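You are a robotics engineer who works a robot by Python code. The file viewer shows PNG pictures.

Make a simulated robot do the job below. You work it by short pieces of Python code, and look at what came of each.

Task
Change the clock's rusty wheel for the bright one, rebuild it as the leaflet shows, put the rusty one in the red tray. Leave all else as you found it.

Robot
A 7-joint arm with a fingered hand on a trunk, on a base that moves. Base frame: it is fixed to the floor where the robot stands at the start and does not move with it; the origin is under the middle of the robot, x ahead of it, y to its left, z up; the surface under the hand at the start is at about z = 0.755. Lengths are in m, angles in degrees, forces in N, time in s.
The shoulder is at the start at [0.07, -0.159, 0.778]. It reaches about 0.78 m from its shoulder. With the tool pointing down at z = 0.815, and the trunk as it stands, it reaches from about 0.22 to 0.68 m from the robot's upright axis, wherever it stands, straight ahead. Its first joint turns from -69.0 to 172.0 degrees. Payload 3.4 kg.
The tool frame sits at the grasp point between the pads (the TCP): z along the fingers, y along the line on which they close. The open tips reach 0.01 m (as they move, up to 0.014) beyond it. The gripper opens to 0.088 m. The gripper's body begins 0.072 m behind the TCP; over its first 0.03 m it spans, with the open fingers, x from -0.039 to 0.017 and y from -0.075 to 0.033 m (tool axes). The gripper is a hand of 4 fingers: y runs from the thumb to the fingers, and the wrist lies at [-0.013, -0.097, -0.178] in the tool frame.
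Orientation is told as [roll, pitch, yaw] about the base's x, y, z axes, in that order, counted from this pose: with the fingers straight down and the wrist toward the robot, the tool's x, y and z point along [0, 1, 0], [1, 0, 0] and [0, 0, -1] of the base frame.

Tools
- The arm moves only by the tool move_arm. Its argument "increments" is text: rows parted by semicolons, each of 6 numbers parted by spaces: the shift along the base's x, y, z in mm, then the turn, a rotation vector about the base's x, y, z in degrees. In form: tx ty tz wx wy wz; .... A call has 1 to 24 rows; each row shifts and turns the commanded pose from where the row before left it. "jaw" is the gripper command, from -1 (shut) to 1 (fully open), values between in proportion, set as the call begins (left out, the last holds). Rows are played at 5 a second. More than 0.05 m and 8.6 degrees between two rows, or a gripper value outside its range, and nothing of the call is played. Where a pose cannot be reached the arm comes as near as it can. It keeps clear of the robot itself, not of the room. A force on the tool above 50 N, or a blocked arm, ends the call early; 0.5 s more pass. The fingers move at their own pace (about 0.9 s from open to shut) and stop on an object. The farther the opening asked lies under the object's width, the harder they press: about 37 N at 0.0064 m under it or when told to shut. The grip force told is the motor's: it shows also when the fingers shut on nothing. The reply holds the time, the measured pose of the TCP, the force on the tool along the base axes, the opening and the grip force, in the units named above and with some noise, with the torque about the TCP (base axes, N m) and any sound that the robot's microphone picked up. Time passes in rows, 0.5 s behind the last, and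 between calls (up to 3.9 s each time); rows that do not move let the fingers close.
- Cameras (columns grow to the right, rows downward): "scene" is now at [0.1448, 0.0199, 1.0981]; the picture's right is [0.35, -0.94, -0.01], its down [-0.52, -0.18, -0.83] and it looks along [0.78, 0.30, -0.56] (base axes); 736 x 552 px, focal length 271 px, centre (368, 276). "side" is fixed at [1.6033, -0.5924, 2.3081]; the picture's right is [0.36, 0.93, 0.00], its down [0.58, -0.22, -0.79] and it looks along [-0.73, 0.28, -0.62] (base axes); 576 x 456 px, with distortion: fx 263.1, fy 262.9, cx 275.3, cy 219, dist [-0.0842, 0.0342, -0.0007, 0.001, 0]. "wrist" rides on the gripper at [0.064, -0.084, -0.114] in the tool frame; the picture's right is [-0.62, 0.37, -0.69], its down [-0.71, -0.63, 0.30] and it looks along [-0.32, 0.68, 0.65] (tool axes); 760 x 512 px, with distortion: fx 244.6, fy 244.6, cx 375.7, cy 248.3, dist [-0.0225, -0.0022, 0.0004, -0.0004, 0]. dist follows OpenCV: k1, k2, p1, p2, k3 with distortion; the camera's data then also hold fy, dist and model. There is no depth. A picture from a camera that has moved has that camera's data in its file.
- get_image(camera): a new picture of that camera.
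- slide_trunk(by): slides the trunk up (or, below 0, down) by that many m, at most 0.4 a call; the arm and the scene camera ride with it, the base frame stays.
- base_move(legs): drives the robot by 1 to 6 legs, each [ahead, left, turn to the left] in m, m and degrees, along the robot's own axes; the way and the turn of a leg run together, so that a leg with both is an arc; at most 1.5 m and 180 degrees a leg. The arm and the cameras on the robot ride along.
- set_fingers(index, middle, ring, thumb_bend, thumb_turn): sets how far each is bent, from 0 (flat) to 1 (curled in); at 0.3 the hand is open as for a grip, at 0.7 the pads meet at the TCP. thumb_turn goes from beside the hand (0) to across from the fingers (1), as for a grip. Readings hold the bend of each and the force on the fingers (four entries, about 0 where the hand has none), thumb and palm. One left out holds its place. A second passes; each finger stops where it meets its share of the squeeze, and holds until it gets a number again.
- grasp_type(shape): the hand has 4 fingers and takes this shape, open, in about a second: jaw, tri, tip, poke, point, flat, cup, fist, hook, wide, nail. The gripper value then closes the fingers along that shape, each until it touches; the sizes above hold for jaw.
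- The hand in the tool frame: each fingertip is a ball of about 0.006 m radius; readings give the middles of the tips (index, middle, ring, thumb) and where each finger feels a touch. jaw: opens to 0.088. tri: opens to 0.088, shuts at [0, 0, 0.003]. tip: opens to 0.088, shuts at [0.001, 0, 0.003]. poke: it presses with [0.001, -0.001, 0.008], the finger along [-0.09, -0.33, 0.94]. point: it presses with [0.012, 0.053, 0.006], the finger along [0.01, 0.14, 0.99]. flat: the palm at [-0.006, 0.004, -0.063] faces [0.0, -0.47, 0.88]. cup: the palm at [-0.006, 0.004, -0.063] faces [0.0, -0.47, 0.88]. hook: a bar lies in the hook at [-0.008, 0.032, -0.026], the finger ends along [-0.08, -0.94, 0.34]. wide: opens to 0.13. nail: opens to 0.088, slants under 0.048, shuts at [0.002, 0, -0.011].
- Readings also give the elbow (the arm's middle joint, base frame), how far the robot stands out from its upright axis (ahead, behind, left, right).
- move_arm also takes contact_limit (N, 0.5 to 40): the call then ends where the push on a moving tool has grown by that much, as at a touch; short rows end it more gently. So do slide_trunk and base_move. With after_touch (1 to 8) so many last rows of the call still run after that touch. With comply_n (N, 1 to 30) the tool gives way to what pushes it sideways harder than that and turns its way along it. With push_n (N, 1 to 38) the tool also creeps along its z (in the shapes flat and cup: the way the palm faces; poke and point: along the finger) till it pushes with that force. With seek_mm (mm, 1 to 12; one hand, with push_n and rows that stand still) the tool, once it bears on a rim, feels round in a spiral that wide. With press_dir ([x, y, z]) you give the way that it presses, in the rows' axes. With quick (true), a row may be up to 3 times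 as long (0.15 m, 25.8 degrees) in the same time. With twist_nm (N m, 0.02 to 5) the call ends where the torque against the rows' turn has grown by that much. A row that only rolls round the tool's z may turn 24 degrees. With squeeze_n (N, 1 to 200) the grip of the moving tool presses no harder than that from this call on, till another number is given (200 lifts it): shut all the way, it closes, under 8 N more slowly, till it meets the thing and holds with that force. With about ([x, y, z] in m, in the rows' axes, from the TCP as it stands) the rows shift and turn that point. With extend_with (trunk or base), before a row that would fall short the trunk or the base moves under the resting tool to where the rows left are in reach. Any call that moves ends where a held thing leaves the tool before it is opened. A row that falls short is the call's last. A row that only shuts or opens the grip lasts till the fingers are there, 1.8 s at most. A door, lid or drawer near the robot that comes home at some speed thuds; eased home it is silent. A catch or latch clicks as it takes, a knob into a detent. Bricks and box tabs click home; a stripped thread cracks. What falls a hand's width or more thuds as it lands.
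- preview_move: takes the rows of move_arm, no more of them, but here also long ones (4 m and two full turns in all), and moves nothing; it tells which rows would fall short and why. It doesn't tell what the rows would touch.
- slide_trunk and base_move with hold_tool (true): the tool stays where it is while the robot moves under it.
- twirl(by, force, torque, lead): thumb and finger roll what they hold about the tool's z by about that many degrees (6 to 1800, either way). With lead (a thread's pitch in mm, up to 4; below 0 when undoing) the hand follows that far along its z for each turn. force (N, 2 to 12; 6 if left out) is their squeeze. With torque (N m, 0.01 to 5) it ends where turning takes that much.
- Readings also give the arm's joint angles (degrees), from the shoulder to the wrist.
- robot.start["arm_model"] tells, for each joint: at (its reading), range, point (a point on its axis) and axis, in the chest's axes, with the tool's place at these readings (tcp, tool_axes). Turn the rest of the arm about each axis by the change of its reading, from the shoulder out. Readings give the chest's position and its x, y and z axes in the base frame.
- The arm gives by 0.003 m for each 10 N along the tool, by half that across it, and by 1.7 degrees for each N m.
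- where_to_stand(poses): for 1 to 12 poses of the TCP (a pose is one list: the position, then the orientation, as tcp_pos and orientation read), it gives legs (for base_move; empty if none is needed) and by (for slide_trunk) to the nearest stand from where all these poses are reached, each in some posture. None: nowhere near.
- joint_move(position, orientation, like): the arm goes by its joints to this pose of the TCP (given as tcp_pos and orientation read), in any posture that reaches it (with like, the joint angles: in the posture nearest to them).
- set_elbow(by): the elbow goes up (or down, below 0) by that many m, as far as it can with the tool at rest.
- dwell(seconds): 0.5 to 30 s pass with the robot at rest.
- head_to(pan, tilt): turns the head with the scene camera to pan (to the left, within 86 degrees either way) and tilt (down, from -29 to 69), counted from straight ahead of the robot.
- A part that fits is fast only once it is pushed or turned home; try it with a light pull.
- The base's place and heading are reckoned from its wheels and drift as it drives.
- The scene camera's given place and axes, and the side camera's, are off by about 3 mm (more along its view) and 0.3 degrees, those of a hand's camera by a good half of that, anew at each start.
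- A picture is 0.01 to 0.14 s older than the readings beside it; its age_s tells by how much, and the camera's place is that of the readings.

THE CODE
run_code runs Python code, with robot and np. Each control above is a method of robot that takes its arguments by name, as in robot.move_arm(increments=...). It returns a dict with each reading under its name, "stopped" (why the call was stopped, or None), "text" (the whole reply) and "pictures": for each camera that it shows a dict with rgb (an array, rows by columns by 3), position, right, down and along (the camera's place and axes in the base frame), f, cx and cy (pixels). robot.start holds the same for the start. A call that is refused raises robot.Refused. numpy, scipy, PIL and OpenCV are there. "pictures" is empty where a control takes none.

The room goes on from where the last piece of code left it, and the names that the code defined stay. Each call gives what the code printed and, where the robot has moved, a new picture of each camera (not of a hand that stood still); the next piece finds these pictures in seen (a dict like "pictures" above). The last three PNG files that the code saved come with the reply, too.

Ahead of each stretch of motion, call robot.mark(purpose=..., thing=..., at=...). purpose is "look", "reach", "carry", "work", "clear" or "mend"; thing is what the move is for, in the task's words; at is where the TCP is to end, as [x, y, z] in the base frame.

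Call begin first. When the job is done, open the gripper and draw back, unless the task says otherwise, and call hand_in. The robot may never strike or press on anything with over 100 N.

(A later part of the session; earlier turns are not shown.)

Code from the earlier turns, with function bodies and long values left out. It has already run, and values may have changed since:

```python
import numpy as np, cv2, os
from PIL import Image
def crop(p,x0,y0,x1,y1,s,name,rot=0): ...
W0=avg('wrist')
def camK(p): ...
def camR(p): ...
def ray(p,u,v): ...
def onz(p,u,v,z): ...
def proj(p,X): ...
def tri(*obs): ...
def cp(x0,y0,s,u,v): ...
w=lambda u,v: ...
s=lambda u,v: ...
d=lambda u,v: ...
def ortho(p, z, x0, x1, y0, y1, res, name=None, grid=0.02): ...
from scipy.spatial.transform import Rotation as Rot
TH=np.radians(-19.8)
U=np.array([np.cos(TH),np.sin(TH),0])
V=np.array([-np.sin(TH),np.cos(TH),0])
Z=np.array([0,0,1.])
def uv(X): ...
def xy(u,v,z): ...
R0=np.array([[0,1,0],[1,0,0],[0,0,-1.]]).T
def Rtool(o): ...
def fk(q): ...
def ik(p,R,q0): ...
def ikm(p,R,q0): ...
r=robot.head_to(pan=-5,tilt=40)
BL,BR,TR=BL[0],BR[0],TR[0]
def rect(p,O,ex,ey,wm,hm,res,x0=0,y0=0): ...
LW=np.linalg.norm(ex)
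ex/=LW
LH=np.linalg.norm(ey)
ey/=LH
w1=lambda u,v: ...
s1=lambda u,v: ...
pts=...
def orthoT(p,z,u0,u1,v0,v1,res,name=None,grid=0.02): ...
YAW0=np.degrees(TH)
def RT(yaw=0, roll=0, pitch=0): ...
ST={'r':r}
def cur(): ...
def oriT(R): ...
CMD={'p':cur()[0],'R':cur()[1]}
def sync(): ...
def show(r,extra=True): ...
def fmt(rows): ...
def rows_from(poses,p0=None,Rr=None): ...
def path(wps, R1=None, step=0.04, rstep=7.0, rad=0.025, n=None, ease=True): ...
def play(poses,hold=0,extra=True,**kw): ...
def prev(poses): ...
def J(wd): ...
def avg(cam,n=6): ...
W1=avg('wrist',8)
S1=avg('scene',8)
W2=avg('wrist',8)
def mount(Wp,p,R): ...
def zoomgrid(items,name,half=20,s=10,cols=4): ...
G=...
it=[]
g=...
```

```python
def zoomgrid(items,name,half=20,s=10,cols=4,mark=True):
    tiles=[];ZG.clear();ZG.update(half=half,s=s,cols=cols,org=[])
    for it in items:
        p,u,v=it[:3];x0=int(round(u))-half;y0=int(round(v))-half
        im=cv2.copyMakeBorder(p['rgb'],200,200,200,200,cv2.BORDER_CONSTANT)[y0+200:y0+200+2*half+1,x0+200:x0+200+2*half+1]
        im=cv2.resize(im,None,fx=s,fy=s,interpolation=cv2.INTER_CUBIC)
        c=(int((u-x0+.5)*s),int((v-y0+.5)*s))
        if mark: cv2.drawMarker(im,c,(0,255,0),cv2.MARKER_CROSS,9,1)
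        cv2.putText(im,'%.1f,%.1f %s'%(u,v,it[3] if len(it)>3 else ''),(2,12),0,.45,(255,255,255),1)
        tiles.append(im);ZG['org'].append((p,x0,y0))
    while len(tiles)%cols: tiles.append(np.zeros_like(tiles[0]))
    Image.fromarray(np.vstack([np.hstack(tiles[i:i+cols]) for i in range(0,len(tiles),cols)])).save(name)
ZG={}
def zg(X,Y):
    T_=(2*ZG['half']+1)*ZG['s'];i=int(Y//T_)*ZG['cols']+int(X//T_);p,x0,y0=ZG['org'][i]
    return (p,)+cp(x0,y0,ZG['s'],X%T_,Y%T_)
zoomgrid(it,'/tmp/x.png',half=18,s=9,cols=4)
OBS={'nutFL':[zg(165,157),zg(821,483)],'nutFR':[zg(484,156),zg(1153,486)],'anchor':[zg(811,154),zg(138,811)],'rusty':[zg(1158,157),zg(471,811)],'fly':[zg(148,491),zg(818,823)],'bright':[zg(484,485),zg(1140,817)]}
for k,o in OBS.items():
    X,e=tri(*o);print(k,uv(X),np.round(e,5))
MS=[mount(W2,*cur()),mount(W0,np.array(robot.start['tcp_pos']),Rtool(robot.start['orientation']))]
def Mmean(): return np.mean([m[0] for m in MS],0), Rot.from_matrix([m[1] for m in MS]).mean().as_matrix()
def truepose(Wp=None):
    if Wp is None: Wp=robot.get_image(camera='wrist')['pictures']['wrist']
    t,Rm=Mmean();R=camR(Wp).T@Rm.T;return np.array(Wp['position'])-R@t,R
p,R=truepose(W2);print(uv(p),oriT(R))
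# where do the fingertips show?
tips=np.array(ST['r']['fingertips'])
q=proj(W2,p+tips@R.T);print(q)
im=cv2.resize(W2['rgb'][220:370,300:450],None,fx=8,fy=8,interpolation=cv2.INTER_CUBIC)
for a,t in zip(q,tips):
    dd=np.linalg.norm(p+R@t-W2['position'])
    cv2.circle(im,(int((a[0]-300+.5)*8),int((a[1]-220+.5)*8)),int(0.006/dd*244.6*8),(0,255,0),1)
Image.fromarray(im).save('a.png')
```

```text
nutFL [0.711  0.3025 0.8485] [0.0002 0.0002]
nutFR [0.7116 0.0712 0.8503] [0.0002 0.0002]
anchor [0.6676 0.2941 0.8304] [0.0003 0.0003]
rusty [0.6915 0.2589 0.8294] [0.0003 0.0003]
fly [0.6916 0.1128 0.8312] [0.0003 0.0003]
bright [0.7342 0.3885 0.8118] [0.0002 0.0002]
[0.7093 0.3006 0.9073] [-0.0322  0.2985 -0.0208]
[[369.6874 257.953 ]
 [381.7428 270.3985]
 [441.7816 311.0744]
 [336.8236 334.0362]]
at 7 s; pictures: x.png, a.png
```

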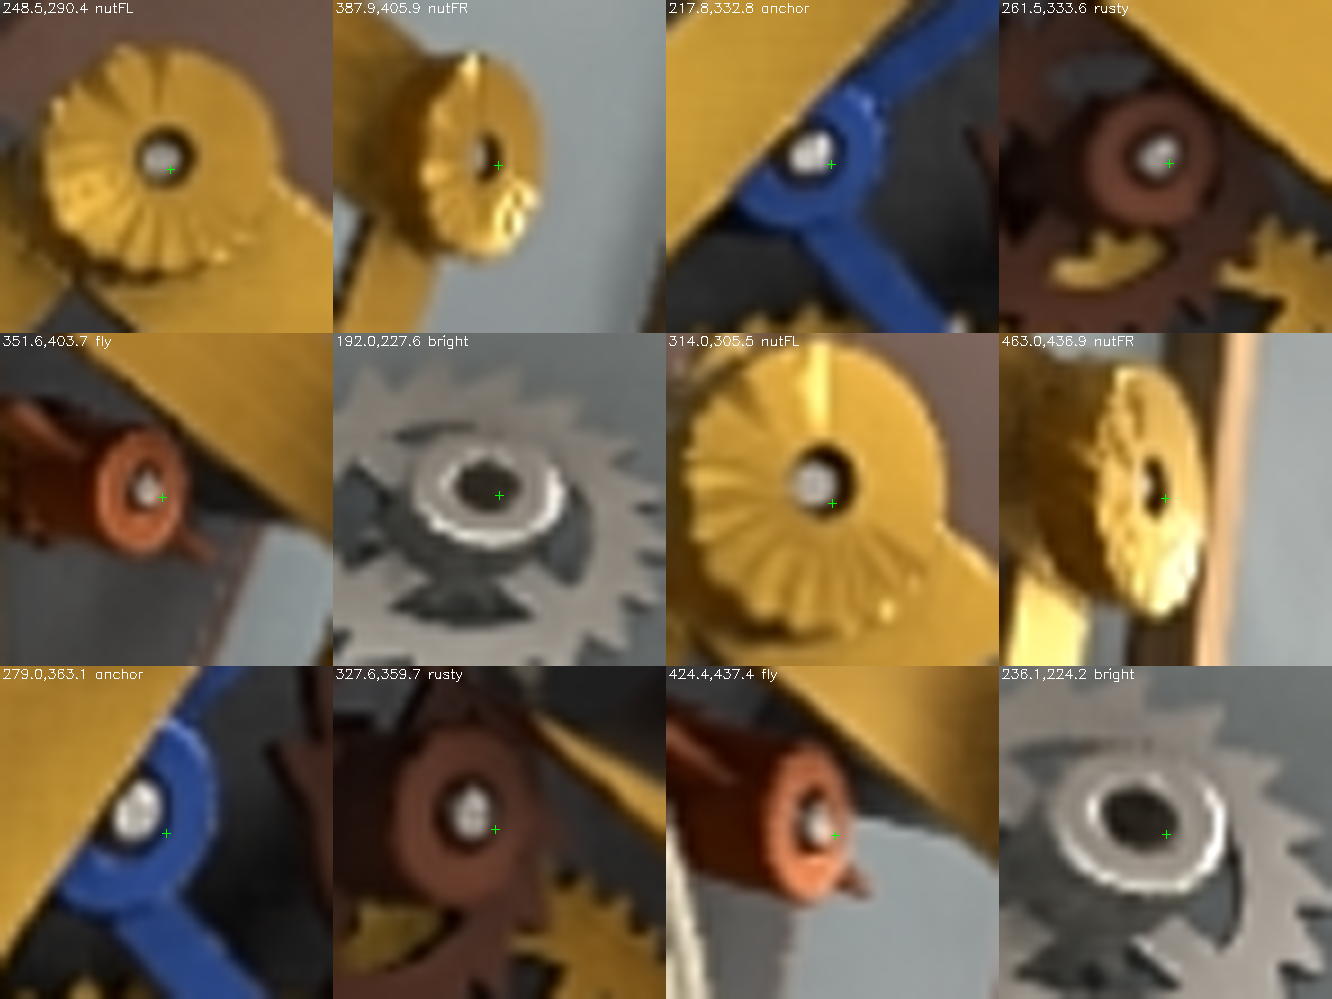

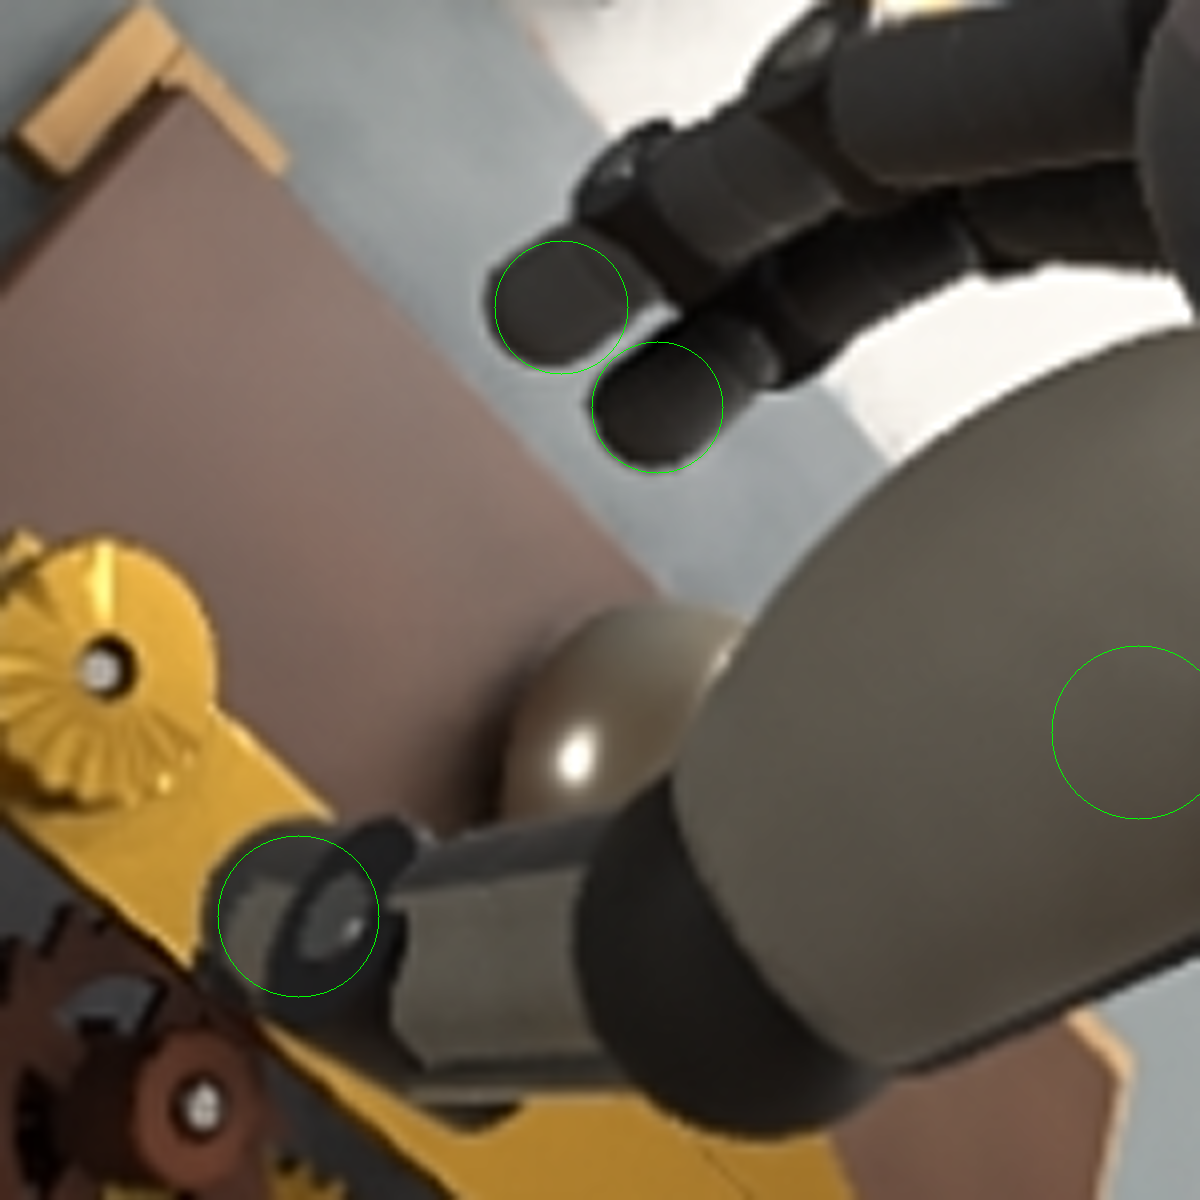

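```python
def grad(im):
    g=cv2.GaussianBlur(im.astype(np.float32),(0,0),1.5)
    return np.sqrt((cv2.Sobel(g,-1,1,0)**2+cv2.Sobel(g,-1,0,1)**2).sum(2))
def sweep(pa,pb,box,zs,res=0.0003):
    out=[]
    for z in zs:
        a=orthoT(pa,z,*box,res,grid=0).astype(np.float32);b=orthoT(pb,z,*box,res,grid=0).astype(np.float32)
        a-=a.mean((0,1));b-=b.mean((0,1));out.append((a*b).sum()/np.sqrt((a*a).sum()*(b*b).sum()))
    i=int(np.argmax(out));return round(float(zs[i]),4),round(float(out[i]),3)
zs=np.arange(0.82,0.86,0.0003)
print('dial',sweep(W1,W2,(0.62,0.665,0.195,0.24),zs))
print('frame junction',sweep(W1,W2,(0.605,0.635,0.285,0.32),zs))
print('frame far',sweep(W1,W2,(0.69,0.73,0.09,0.13),zs))
print('bright disc',sweep(W1,W2,(0.71,0.76,0.365,0.412),np.arange(0.78,0.82,0.0003)))
print('rusty disc',sweep(W1,W2,(0.665,0.69,0.245,0.28),np.arange(0.80,0.83,0.0003)))
print('corner block',sweep(W1,W2,(0.79,0.83,0.29,0.34),np.arange(0.75,0.79,0.0003)))
a=orthoT(W1,0.836,0.60,0.76,0.22,0.34,0.0002);b=orthoT(W2,0.836,0.60,0.76,0.22,0.34,0.0002)
Image.fromarray(np.hstack([a,b])).save('a.png')
```

```text
dial (0.8392, 0.965)
frame junction (0.8341, 0.662)
frame far (0.8308, 0.579)
bright disc (0.8004, 0.777)
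rusty disc (0.8123, 0.831)
corner block (0.7791, 0.881)
at 7 s; pictures: a.png
```

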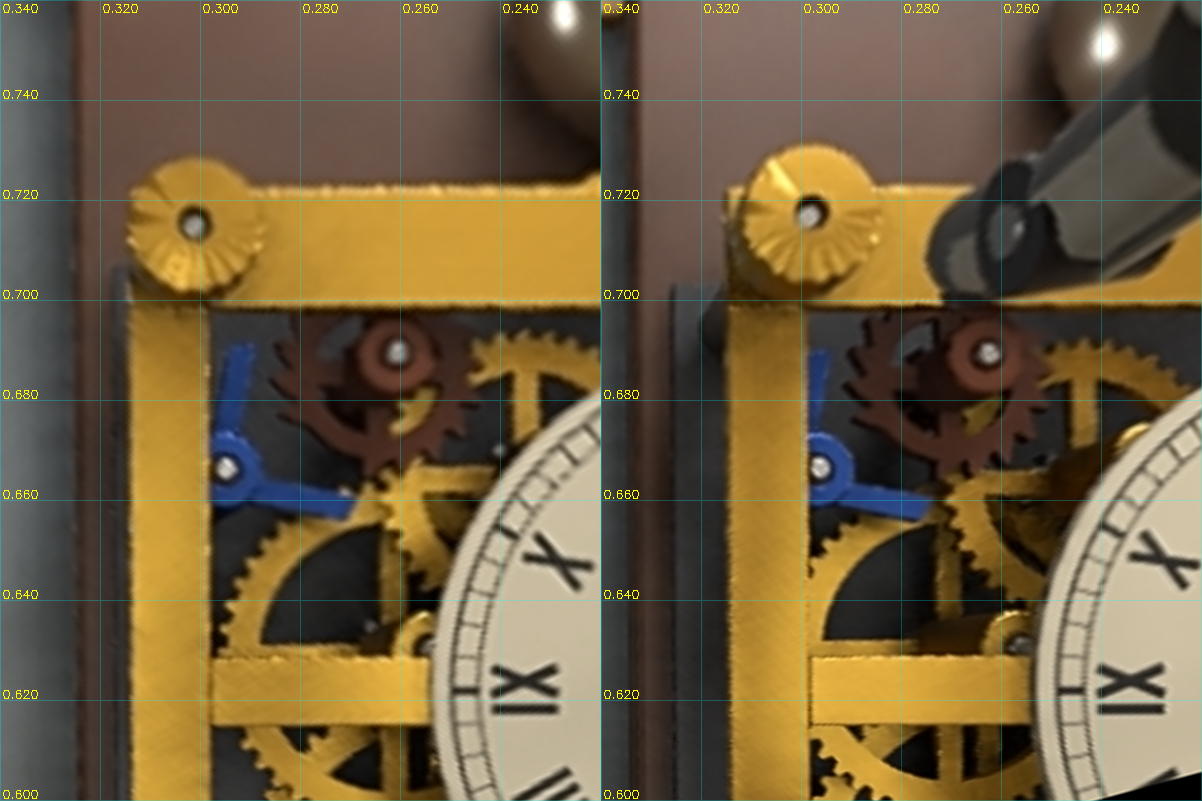

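```python
def sync():
    CMD['p'],CMD['R']=truepose()
def show(r,extra=True):
    ST['r']=r
    Wp=r['pictures']['wrist'] if r.get('pictures') and 'wrist' in r['pictures'] else robot.get_image(camera='wrist')['pictures']['wrist']
    MS.append(mount(Wp,*cur()))
    p,R=truepose(Wp);F=np.array(r['wrist_force']);T_=np.array(r['wrist_torque']);ST['p'],ST['R']=p,R
    print('t',r['clock'],'uvz',uv(p),'ori',np.round(oriT(R),2),'F',np.round(uv(F),2),'T',np.round(uv(T_),3),'w',r['grip_width'],'gf',r['grip_force'],'stop',r['stopped'])
    if extra:
        print('   cmd',uv(CMD['p']),'tips',r['fingertips'],'ff',r['finger forces'],'q',r['joint angles'])
    known=('clock','tcp_pos','orientation','wrist_force:','wrist_torque','grip_width','grip_force','shape','bend','finger forces','fingertips','joint angles','elbow','trunk travel','robot x','stands out','chest','head pan','joints allow')
    for l in r['text'].split('\n'):
        if not l.startswith(known): print('   >',l)
    return r
sync()
NUT={'FL':np.array([0.711,0.3025])}
play(path([(*NUT['FL'],0.847)],RT(0),step=0.015),contact_limit=3)
W3=avg('wrist',6)
crop(W3,290,220,450,380,7,'a.png')
```

```text
t 10.0 uvz [0.7112 0.304  0.8453] ori [-0.08 -0.22 -0.01] F [-0.51  0.24 -0.3 ] T [ 0.029 -0.021 -0.02 ] w 0.0455 gf 0.1 stop None
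   cmd [0.711  0.3025 0.847 ] tips [[0.0062, 0.0283, 0.0035], [-0.007, 0.0285, 0.003], [-0.0204, -0.006, -0.046], [0.0006, -0.0298, 0.0024]] ff [0.0, 0.0, 0.0, 0.1, 0.1, 0.0] q [162.0, -8.1, 16.5, 77.6, -12.7, -48.0, 25.0]
at 10 s; pictures: scene, wrist, side, a.png
```

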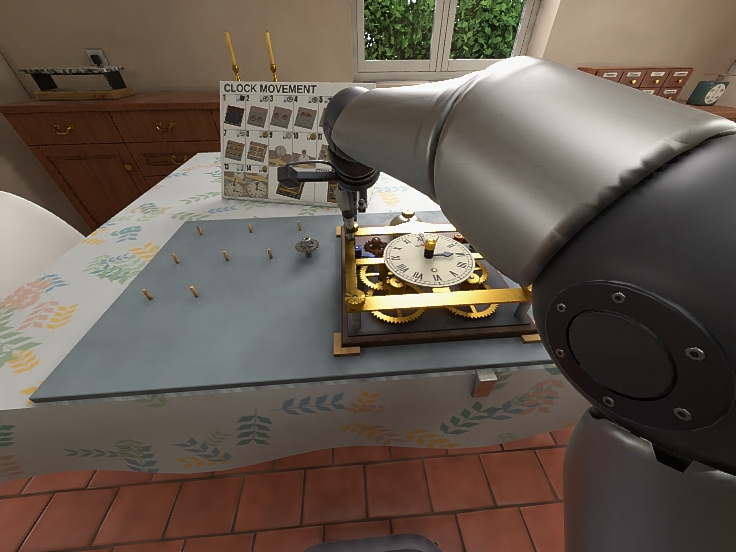

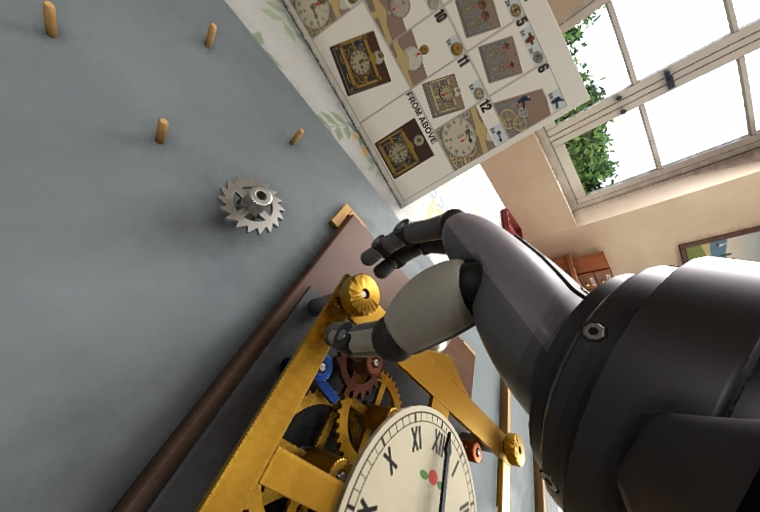

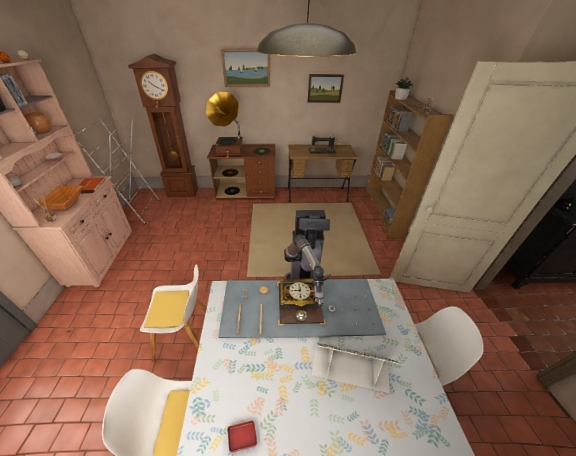

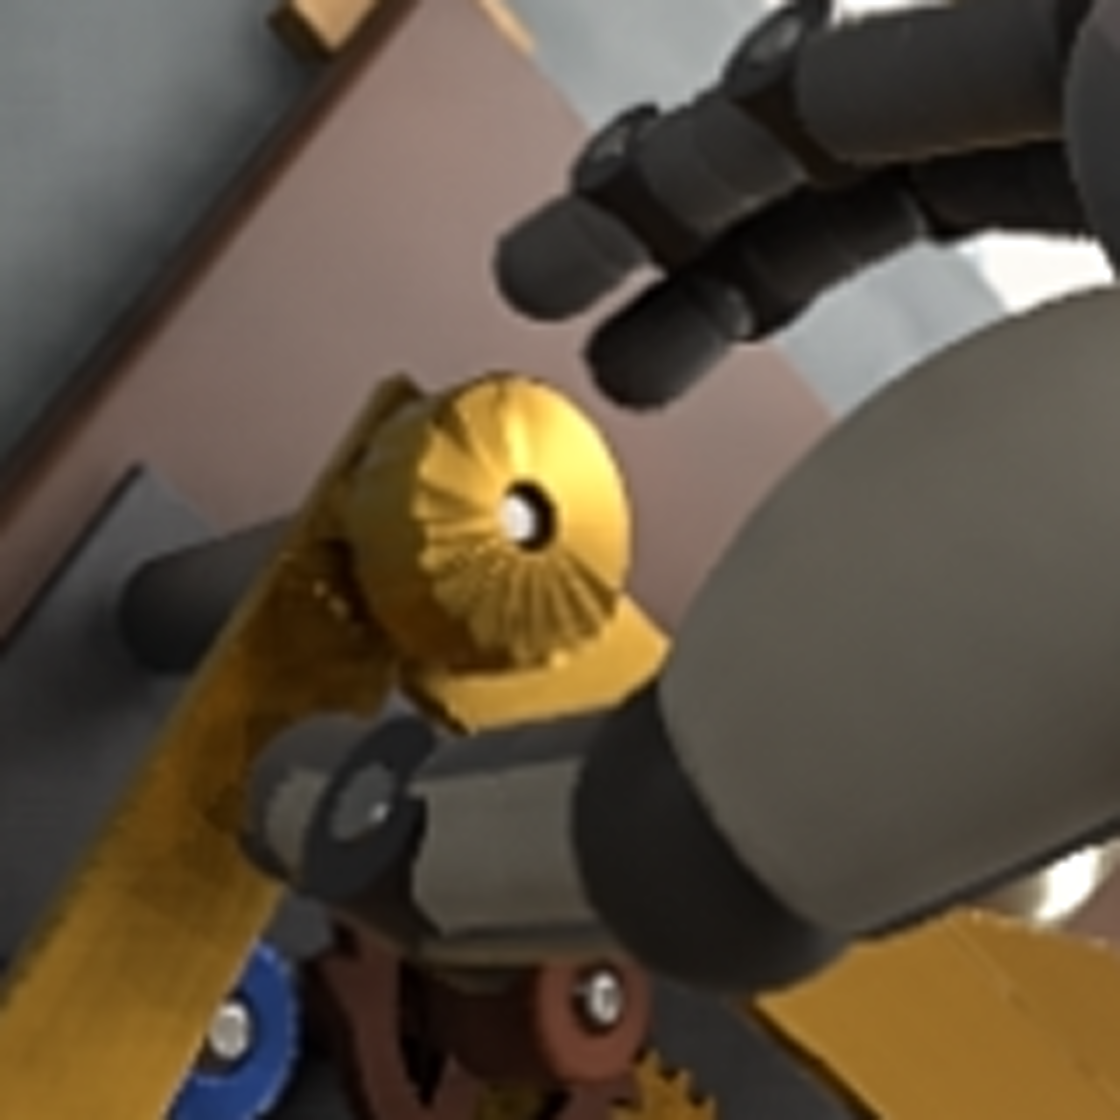

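```python
for m in MS: print(m[0], np.degrees(Rot.from_matrix(m[1]@MS[0][1].T).as_rotvec()))
print(uv(ST['r']['tcp_pos']),ST['r']['orientation'])
G={k:tri(*o)[0] for k,o in OBS.items()}
zoomgrid([(W3,*proj(W3,g)[0],k) for k,g in G.items()],'a.png',half=18,s=9,cols=3)
```

```text
[ 0.0642 -0.0833 -0.1151] [0. 0. 0.]
[ 0.0646 -0.0847 -0.1131] [-0.1971 -0.1359 -0.0413]
[ 0.0652 -0.0833 -0.1145] [ 0.1651 -0.1806 -0.0134]
[0.7111 0.3036 0.8452] [0.0, -0.4, -19.8]
at 10 s; pictures: a.png
```

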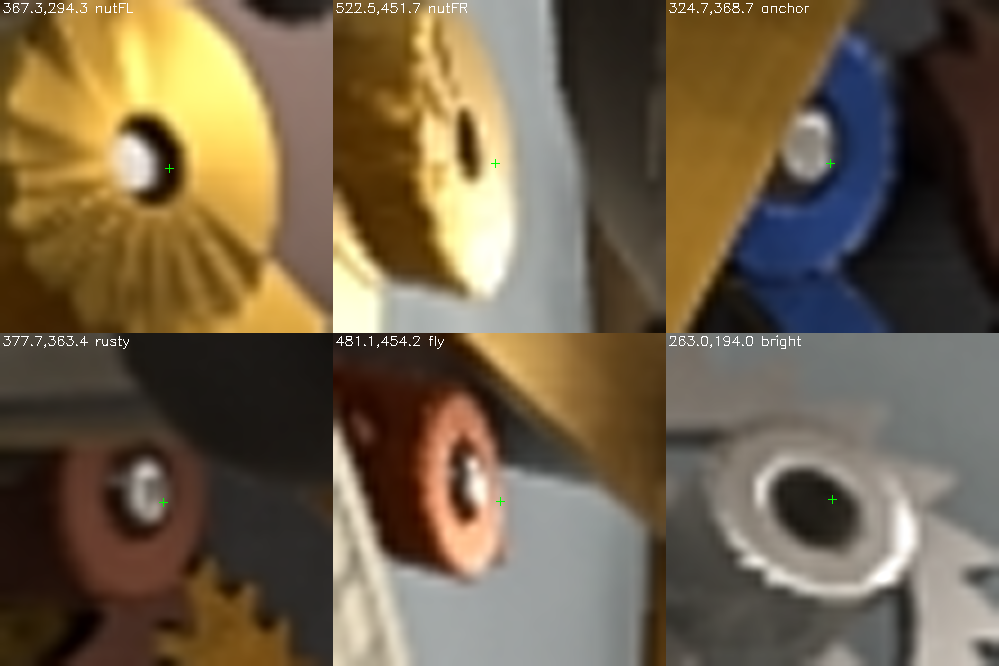

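```python
print(os.cpu_count())
from scipy.sparse import lil_matrix
HM=np.full((512,760),255,np.uint8)
cv2.fillPoly(HM,[np.array([(350,240),(395,212),(460,200),(520,230),(590,280),(620,255),(760,245),(760,512),(525,512),(520,400),(480,355),(470,330),(400,370),(345,372),(300,395),(300,350),(325,315),(375,310),(380,290),(352,268)])],0)
sift=cv2.SIFT_create(nfeatures=4000,contrastThreshold=0.02,enable_precise_upscale=True)
def feats(Wp):
    if 'kp' not in Wp:
        g=cv2.cvtColor(Wp['rgb'],cv2.COLOR_RGB2GRAY)
        k,d=sift.detectAndCompute(g,HM)
        d=np.sqrt(d/d.sum(1,keepdims=True))
        Wp['kp']=np.array([x.pt for x in k]);Wp['ks']=np.array([x.size for x in k]);Wp['de']=d.astype(np.float32)
    return Wp['kp'],Wp['de']
def rays(p,q):
    K,d=camK(p);n=cv2.undistortPointsIter(np.asarray(q,float).reshape(-1,1,2),K,d,None,None,(3,50,1e-9))[:,0]
    r=np.c_[n,np.ones(len(n))]@camR(p);return r/np.linalg.norm(r,axis=1,keepdims=True)
def match(A,B,tol=0.015):
    ka,da=feats(A);kb,db=feats(B)
    m=cv2.BFMatcher().knnMatch(da,db,k=2)
    m=[(a.queryIdx,a.trainIdx) for a,b in m if a.distance<0.75*b.distance]
    m=np.array(m);ra=rays(A,ka[m[:,0]]);rb=rays(B,kb[m[:,1]])
    t=np.array(B['position'])-A['position'];n=np.cross(t,ra);n/=np.linalg.norm(n,axis=1,keepdims=True)
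    ok=(np.abs((n*rb).sum(1))<tol)&(A['ks'][m[:,0]]<12)
    return m[ok]
for a,b in ((W1,W2),(W2,W3),(W1,W3)): print(len(match(a,b)))
im=W2['rgb'].copy()
for i,j in match(W2,W3): cv2.circle(im,tuple(np.int32(W2['kp'][i])),3,(255,0,0),1)
Image.fromarray(im).save('a.png')
```

```text
2
364
371
217
at 10 s; pictures: a.png
```

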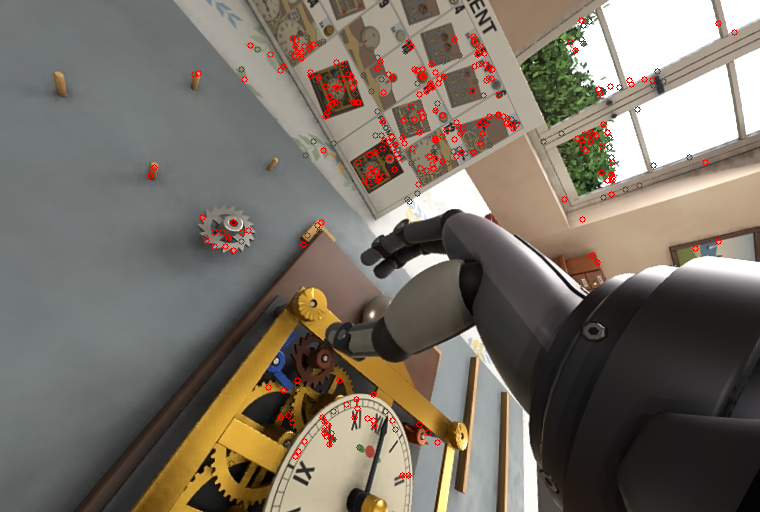

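```python
import scipy.sparse as sp, scipy.sparse.linalg as spl
IM=[];PAIRS={};MAN={}
def skew(v):
    v=np.atleast_2d(v);S=np.zeros((len(v),3,3));S[:,0,1]=-v[:,2];S[:,0,2]=v[:,1];S[:,1,0]=v[:,2];S[:,1,2]=-v[:,0];S[:,2,0]=-v[:,1];S[:,2,1]=v[:,0];return S
def addim(Wp,epoch=0,nn=5):
    Wp['c0']=np.array(Wp['position']).copy();Wp['R0']=camR(Wp).T.copy();Wp['id']=len(IM);Wp['eps']=np.zeros(6);Wp['epoch']=epoch;Wp['cmd']=(CMD['p'].copy(),CMD['R'].copy())
    Wp['fit']=None
    dist=[np.linalg.norm(o['c0']-Wp['c0'])+0.1*np.linalg.norm(o['R0']-Wp['R0']) for o in IM]
    for j in np.argsort(dist)[:nn]:
        try: PAIRS[(int(j),Wp['id'])]=match(IM[j],Wp,tol=0.02 if dist[j]>0.05 else 1)
        except Exception as e: print('match fail',e)
    IM.append(Wp);return Wp
MNT=np.zeros(6)
def undist(p,q):
    K,d=camK(p);return cv2.undistortPointsIter(np.asarray(q,float).reshape(-1,1,2),K,d,None,None,(3,50,1e-9))[:,0]
def campose(Wp,eps=None,m=None):
    eps=Wp['eps'] if eps is None else eps; m=MNT if m is None else m
    t,Rm=Mmean();Rt=Wp['R0']@Rm.T;pt=Wp['c0']-Rt@t
    Rt2=Rot.from_rotvec(eps[3:]).as_matrix()@Rt;pt2=pt+eps[:3]
    return pt2+Rt2@(t+m[:3]),Rt2@Rot.from_rotvec(m[3:]).as_matrix()@Rm,pt2,Rt2
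def apply(Wp):
    c,R,pt,Rt=campose(Wp);Wp['position']=c;Wp['right'],Wp['down'],Wp['along']=R[:,0],R[:,1],R[:,2];Wp['tcp']=pt;Wp['Rt']=Rt
MOVING=[]   # list of (test(X)->bool, set of image ids allowed)
TIPOBS=[]   # (tool xyz, pixel, sigma)
def BA(iters=12,sp_=0.0007,sr=0.15,verbose=True):
    global MNT,PT,PTM
    par={}
    def find(a):
        while par.setdefault(a,a)!=a: par[a]=par[par[a]];a=par[a]
        return a
    for (i,j),m in PAIRS.items():
        for a,b in m: par[find((i,int(a)))]=find((j,int(b)))
    tr={}
    for a in list(par): tr.setdefault(find(a),[]).append(a)
    for Wp in IM:
        apply(Wp)
        if 'un' not in Wp: Wp['un']=undist(Wp,feats(Wp)[0])
    cams=[campose(Wp) for Wp in IM]
    oi=[];oj=[];on=[];ow=[];X=[];names={}
    def init(obs):
        A=np.zeros((3,3));b=np.zeros(3);ds=[]
        for i,n in obs:
            r=cams[i][1]@np.r_[n,1];r/=np.linalg.norm(r);M=np.eye(3)-np.outer(r,r);A+=M;b+=M@cams[i][0];ds.append(r)
        x0=cams[obs[0][0]][0]+ds[0]*1.5
        x=np.linalg.solve(A+1e-5*np.eye(3),b+1e-5*x0)
        return x
    for t in tr.values():
        ids=[a[0] for a in t]
        if len(set(ids))<len(ids) or len(t)<2: continue
        obs=[(i,IM[i]['un'][a]) for i,a in t];x=init(obs)
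        cs=np.array([cams[i][1].T@(x-cams[i][0]) for i,n in obs])
        if cs[:,2].min()<0.07: continue
        e=np.abs(cs[:,:2]/cs[:,2:]-np.array([n for i,n in obs])).max()*244.6
        if e>6: continue
        for (i,n),(i_,a) in zip(obs,t): oi.append(i);oj.append(len(X));on.append(n);ow.append(1/(0.25+0.04*IM[i]['ks'][a]))
        X.append(x)
    for k,o in MAN.items():
        obs=[(p['id'],undist(p,[u,v])[0]) for p,u,v in o]
        if len(obs)<2: continue
        for i,n in obs: oi.append(i);oj.append(len(X));on.append(n);ow.append(1/0.25)
        names[k]=len(X);X.append(init(obs))
    oi=np.array(oi);oj=np.array(oj);on=np.array(on);ow=np.array(ow);X=np.array(X);X0=X.copy();N=len(IM);nP=len(X);no=len(oi)
    for it in range(iters):
        cams=[campose(Wp) for Wp in IM]
        C=np.array([c[0] for c in cams])[oi];R=np.array([c[1] for c in cams])[oi];Pt=np.array([c[2] for c in cams])[oi];Rt=np.array([c[3] for c in cams])[oi]
        d=X[oj]-C;c=np.einsum('nji,nj->ni',R,d);z=np.maximum(c[:,2],0.03)
        res=(c[:,:2]/z[:,None]-on)*244.6
        e=np.linalg.norm(res,axis=1)*ow;k=6 if it<2 else 2
        wgt=ow/np.sqrt(1+(e/k)**2)/(1 if it<5 else np.sqrt(1+(e/6)**2))
        Jc=np.zeros((no,2,3));Jc[:,0,0]=Jc[:,1,1]=1/z;Jc[:,:,2]=-c[:,:2]/z[:,None]**2
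        JX=np.einsum('nab,ncb->nac',Jc,R)*244.6*wgt[:,None,None]
        Je=np.concatenate([-JX,JX@skew(X[oj]-Pt)],2);Jm=np.concatenate([-JX@Rt,JX@skew(d)@Rt],2)
        vals=np.concatenate([JX,Je,Jm],2)
        cols=np.concatenate([6*N+6+3*oj[:,None]+np.arange(3),6*oi[:,None]+np.arange(6),np.tile(6*N+np.arange(6),(no,1))],1)
        Jm_=sp.csr_matrix((vals.ravel(),(np.repeat(np.arange(2*no),15),np.repeat(cols,2,axis=0).ravel())),shape=(2*no,6*N+6+3*nP))
        pw=np.r_[np.tile(np.r_[[1/sp_]*3,[1/np.radians(sr)]*3],N),[1/0.0015]*3,[1/np.radians(0.2)]*3,np.full(3*nP,1.0)]
        x=np.r_[np.concatenate([Wp['eps'] for Wp in IM]),MNT,(X-X0).ravel()]
        H=(Jm_.T@Jm_+sp.diags(pw**2)).tocsr();g=Jm_.T@(res*wgt[:,None]).ravel()+pw**2*x
        n0=6*N+6
        A=H[:n0,:n0].toarray();B=H[:n0,n0:];D=H[n0:,n0:].tobsr((3,3));Di=sp.bsr_matrix((np.linalg.inv(D.data),D.indices,D.indptr),shape=D.shape)
        BD=B@Di;S=A-(BD@B.T).toarray();gs=g[:n0]-BD@g[n0:]
        t,Rm=Mmean()
        for xt,px,sg in TIPOBS:
            def f(m):
                cc=(Rot.from_rotvec(m[3:]).as_matrix()@Rm).T@(np.array(xt)-t-m[:3]);return (cc[:2]/cc[2]-undist(IM[0],px)[0])*244.6/sg
            r0=f(MNT);Jt=np.array([(f(MNT+1e-6*np.eye(6)[a])-r0)/1e-6 for a in range(6)]).T
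            S[-6:,-6:]+=Jt.T@Jt;gs[-6:]+=Jt.T@r0
        dx=-np.linalg.solve(S,gs);dX=-(Di@(g[n0:]+B.T@dx))
        for i,Wp in enumerate(IM): Wp['eps']=Wp['eps']+dx[6*i:6*i+6]
        MNT=MNT+dx[-6:];X=X+np.clip(dX.reshape(-1,3),-0.3,0.3)
    for Wp in IM: apply(Wp)
    PT=X;PTM={k:X[j] for k,j in names.items()}
    er=np.linalg.norm(res,axis=1)
    if verbose:
        print('pts',nP,'obs',no,'median px',np.round(np.median(er),3),'mount mm',np.round(MNT[:3]*1000,2),'deg',np.round(np.degrees(MNT[3:]),3))
        for i,Wp in list(enumerate(IM))[-(verbose if verbose>1 else 4):]:
            print(i,'n',(oi==i).sum(),'eps mm',np.round(uv(Wp['eps'][:3])*1000,2),'deg',np.round(np.degrees(uv(Wp['eps'][3:])),2),'tcp',uv(Wp['tcp']),'ori',np.round(oriT(Wp['Rt']),2),'-cmd',np.round(uv(Wp['tcp']-Wp['cmd'][0])*1000,2))
        for k,j in names.items(): print('  ',k,uv(X[j]),np.round(er[oj==j],2))
for Wp in (W1,W2,W3): addim(Wp)
MAN={k:list(o) for k,o in OBS.items()}
for k,px in zip(['nutFL','nutFR','anchor','rusty','fly','bright'],[(150,160),(467,143),(808,147),(143,490),(470,482),(814,505)]): MAN[k].append(zg(*px))
TIPOBS.append(([0.0062,0.0283,0.0035],cp(300,220,8,553,300),0.7));TIPOBS.append(([-0.007,0.0285,0.003],cp(300,220,8,652,403),0.7))
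BA()
```

```text
pts 609 obs 1377 median px 0.08 mount mm [-0.89 -0.19 -0.1 ] deg [-0.078  0.045  0.045]
0 n 410 eps mm [0.31 0.2  0.52] deg [-0.05  0.08  0.02] tcp [0.7003 0.2669 0.9995] ori [0.08 0.21 0.51] -cmd [-10.74 -35.61 152.45]
1 n 553 eps mm [ 0.16  0.11 -1.2 ] deg [ 0.02 -0.   -0.  ] tcp [0.7094 0.3006 0.9061] ori [ 0.03  0.21 -0.02] -cmd [-1.59 -1.94 59.05]
2 n 414 eps mm [-0.46 -0.32  0.68] deg [ 0.07 -0.13 -0.02] tcp [0.7108 0.3037 0.846 ] ori [-0.   -0.35 -0.02] -cmd [-0.22  1.18 -1.04]
   nutFL [0.7118 0.3014 0.8467] [0.18 0.18 0.1 ]
   nutFR [0.7132 0.066  0.8464] [0.01 0.12 0.11]
   anchor [0.6683 0.2929 0.8275] [0.08 0.28 0.16]
   rusty [0.6923 0.2574 0.8269] [0.02 0.21 0.14]
   fly [0.6929 0.108  0.8266] [0.06 0.15 0.09]
   bright [0.7364 0.3885 0.8073] [0.13 0.17 0.07]
at 10 s; pictures: none, as the robot has not moved
```

```python
zs=np.arange(0.82,0.86,0.0003)
print('dial',sweep(W1,W3,(0.62,0.665,0.195,0.24),zs),sweep(W2,W3,(0.62,0.665,0.195,0.24),zs))
print('frame junction',sweep(W2,W3,(0.612,0.632,0.285,0.32),zs))
def snap(n=4,ba=True,verbose=1):
    Wp=avg('wrist',n);addim(Wp)
    if ba:
        BA(iters=8,verbose=False)
        print('snap',Wp['id'],'tcp',uv(Wp['tcp']),'ori',np.round(oriT(Wp['Rt']),2),'eps',np.round(uv(Wp['eps'][:3])*1000,1),'mnt',np.round(MNT[:3]*1000,1))
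        CMD['p'],CMD['R']=Wp['tcp'].copy(),Wp['Rt'].copy()
    return Wp
CMD['p'],CMD['R']=W3['tcp'].copy(),W3['Rt'].copy()
play(path([(0.7118,0.3016,0.8445)],RT(0),n=2),contact_limit=3)
r=play([(CMD['p'],CMD['R'])]*3,jaw=-1,squeeze_n=20)
print(r['text'])
W4=snap();crop(W4,290,220,450,380,7,'a.png')
```

```text
dial (0.8356, 0.429) (0.8353, 0.448)
frame junction (0.8308, 0.912)
t 10.8 uvz [0.7112 0.301  0.8432] ori [ 0.02 -0.23 -0.02] F [0.6  0.11 1.2 ] T [-0.014  0.038 -0.01 ] w 0.0456 gf 0.0 stop None
   cmd [0.7118 0.3016 0.8445] tips [[0.0062, 0.0283, 0.0035], [-0.007, 0.0285, 0.003], [-0.0204, -0.006, -0.046], [0.0006, -0.0298, 0.0024]] ff [0.0, 0.0, 0.0, 0.1, 1.0, 0.0] q [161.9, -7.8, 16.3, 77.9, -12.8, -47.7, 24.8]
   > touch: [-, -, -, [0.0044, -0.0326, 0.0096]]
t 13.1 uvz [0.7119 0.3003 0.8438] ori [ 0.   -0.33  0.08] F [ 0.67 -0.4   1.1 ] T [ 0.004 -0.041 -0.02 ] w 0.0146 gf 17.9 stop None
   cmd [0.7118 0.3016 0.8445] tips [[0.0076, 0.0135, 0.0043], [-0.0064, 0.0119, 0.0026], [-0.0209, -0.0045, -0.0522], [-0.0006, -0.0163, 0.0019]] ff [9.3, 5.5, 0.1, 0.1, 14.8, 0.0] q [161.9, -7.7, 16.3, 77.8, -12.8, -47.8, 24.8]
   > mean force: [0.02, -0.11, 1.6]
   > touch: [[0.0061, 0.01, 0.0042], [-0.0054, 0.0084, 0.0024], -, [0.0012, -0.0142, 0.0032]]
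clock: 13.1
tcp_pos: [0.7718, 0.0419, 0.8453]
orientation: [0.0, -0.4, -19.8]
wrist_force: [0.5, -0.6, 1.1]
mean force: [0.02, -0.11, 1.6]
wrist_torque: [-0.01, -0.04, -0.02]
grip_width: 0.0146
grip_force: 17.9
shape: tri
bend: [0.62, 0.65, 0.99, 0.61, 1.0]
finger forces: [9.3, 5.5, 0.1, 0.1, 14.8, 0.0]
fingertips: [[0.0076, 0.0135, 0.0043], [-0.0064, 0.0119, 0.0026], [-0.0209, -0.0045, -0.0522], [-0.0006, -0.0163, 0.0019]]
touch: [[0.0061, 0.01, 0.0042], [-0.0054, 0.0084, 0.0024], -, [0.0012, -0.0142, 0.0032]]
joint angles: [161.9, -7.7, 16.3, 77.8, -12.8, -47.8, 24.8]
elbow: [0.3796, 0.0699, 1.0318]
joints allow a turn about the tool's z of: [20.0, -90.0]
trunk travel left (down, up): [-0.4, 0.44]
robot x, y, heading: [0.246, 0.2356, -19.2]
stands out: [0.605, 0.234, 0.259, 0.249]
chest position: [0.2476, 0.2367, 0.7764]
chest axes: [[0.9442, -0.3295, -0.0003], [0.3295, 0.9442, 0.0007], [0.0001, -0.0008, 1.0]]
head pan, tilt: [-4.9, 40.0]
snap 3 tcp [0.7118 0.3004 0.8446] ori [ 0.02 -0.43 -0.02] eps [-0.1  0.1  0.8] mnt [-0.9  0.  -0.3]
at 13 s; pictures: scene, wrist, side, a.png
```

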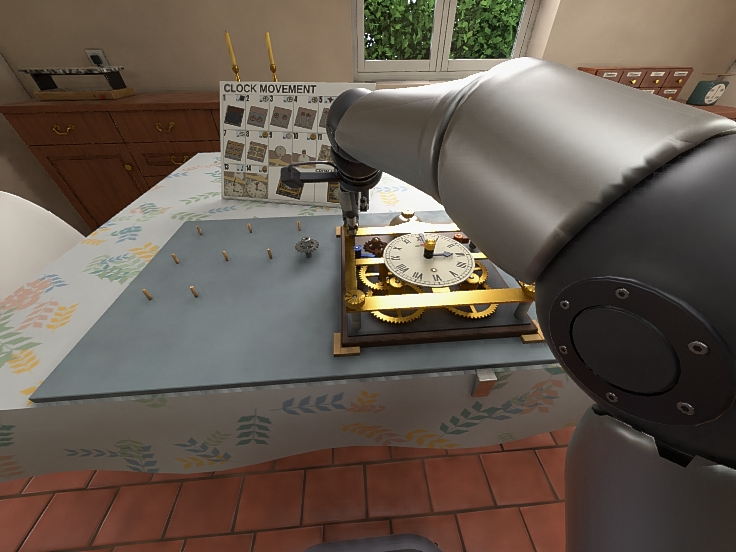

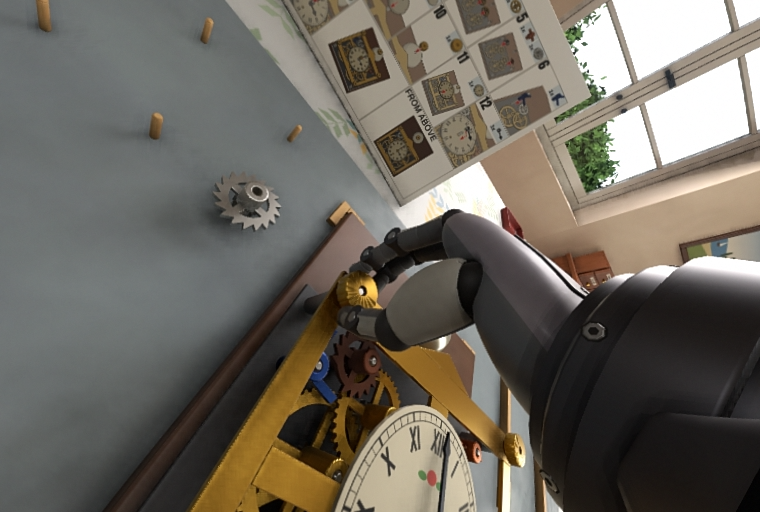

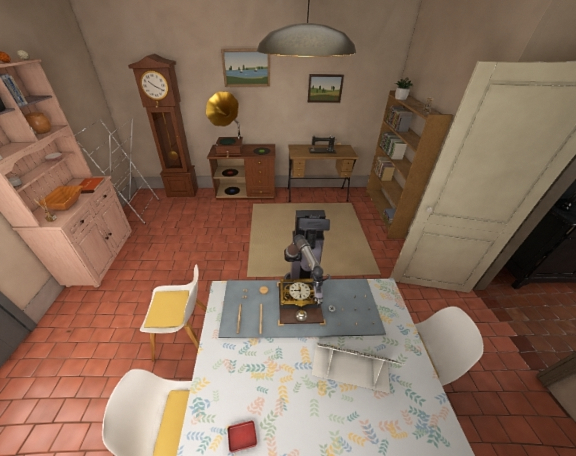

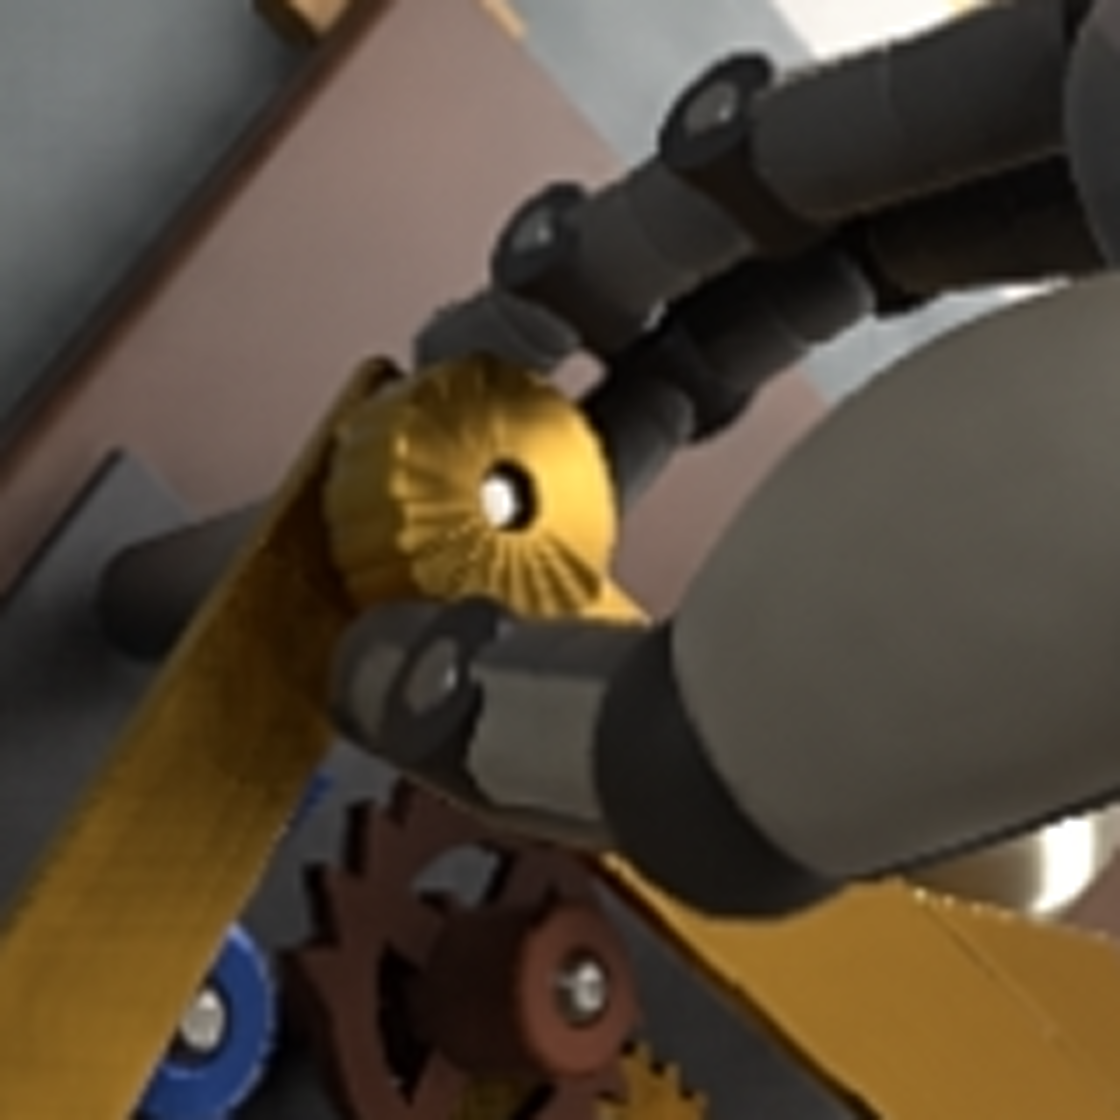

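```python
robot.mark(purpose='work',thing='far left frame nut',at=list(xy(0.7118,0.3004,0.87)))
def up(dz,n=1,**kw): 
    return play([(CMD['p']+Z*dz*(i+1)/n,CMD['R']) for i in range(n)],**kw)
for i in range(4):
    r=up(0.0015,1,hold=2,extra=False,contact_limit=12)
    print(r['finger forces'],r['fingertips'][3])
    if r['mean force'][2]<-10 or (i>0 and abs(r['mean force'][2])<0.6): break
W5=snap();crop(W5,290,220,450,380,7,'a.png')
```

```text
t 14.1 uvz [0.7128 0.2995 0.8448] ori [0.1  0.04 0.06] F [ 0.67 -1.57 -0.3 ] T [-0.031 -0.032  0.06 ] w 0.0147 gf 14.0 stop None
   > mean force: [0.22, -0.35, 0.12]
   > touch: [[0.0053, 0.0106, 0.0038], [-0.0057, 0.0086, 0.0028], -, [0.0017, -0.0138, 0.0024]]
[9.7, 5.7, 0.0, 0.1, 13.3, 0.0] [-0.0006, -0.0163, 0.0019]
t 15.2 uvz [0.7131 0.3009 0.8454] ori [0.24 0.02 0.02] F [ 0.46 -0.68 -2.8 ] T [ 0.013 -0.006 -0.02 ] w 0.014 gf 20.5 stop None
   > mean force: [0.41, -0.72, -2.7]
   > touch: [[0.0075, 0.01, 0.0036], [-0.007, 0.0082, 0.0017], -, [0.0002, -0.013, 0.0017]]
[11.4, 5.8, 0.1, 0.0, 17.3, 0.0] [0.0005, -0.0162, 0.002]
t 15.9 uvz [0.7131 0.301  0.8456] ori [ 0.19  0.12 -0.01] F [ 0.13 -1.55 -5.3 ] T [ 0.016 -0.015 -0.01 ] w 0.0135 gf 19.8 stop None
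   > mean force: [-0.48, -1.69, -5.18]
   > touch: [[0.008, 0.0101, 0.0042], [-0.0066, 0.008, 0.0018], -, [0.0011, -0.014, 0.0015]]
[11.0, 5.7, 0.0, 0.1, 17.5, 0.1] [0.0005, -0.0162, 0.002]
t 16.7 uvz [0.7124 0.2996 0.8457] ori [0.01 0.27 0.07] F [-1.48 -1.81 -9.3 ] T [-0.016  0.015 -0.01 ] w 0.0138 gf 20.0 stop None
   > mean force: [-1.49, -1.7, -8.12]
   > touch: [[0.0085, 0.0095, 0.0039], [-0.0068, 0.0078, 0.0021], -, [0.0009, -0.0135, 0.0019]]
[10.2, 5.6, 0.0, 0.0, 17.5, 0.0] [0.0005, -0.0162, 0.002]
snap 4 tcp [0.712  0.3002 0.8459] ori [0.03 0.15 0.03] eps [-0.4  0.6  0.2] mnt [-0.8 -0.1 -0.1]
at 17 s; pictures: scene, wrist, side, a.png
```

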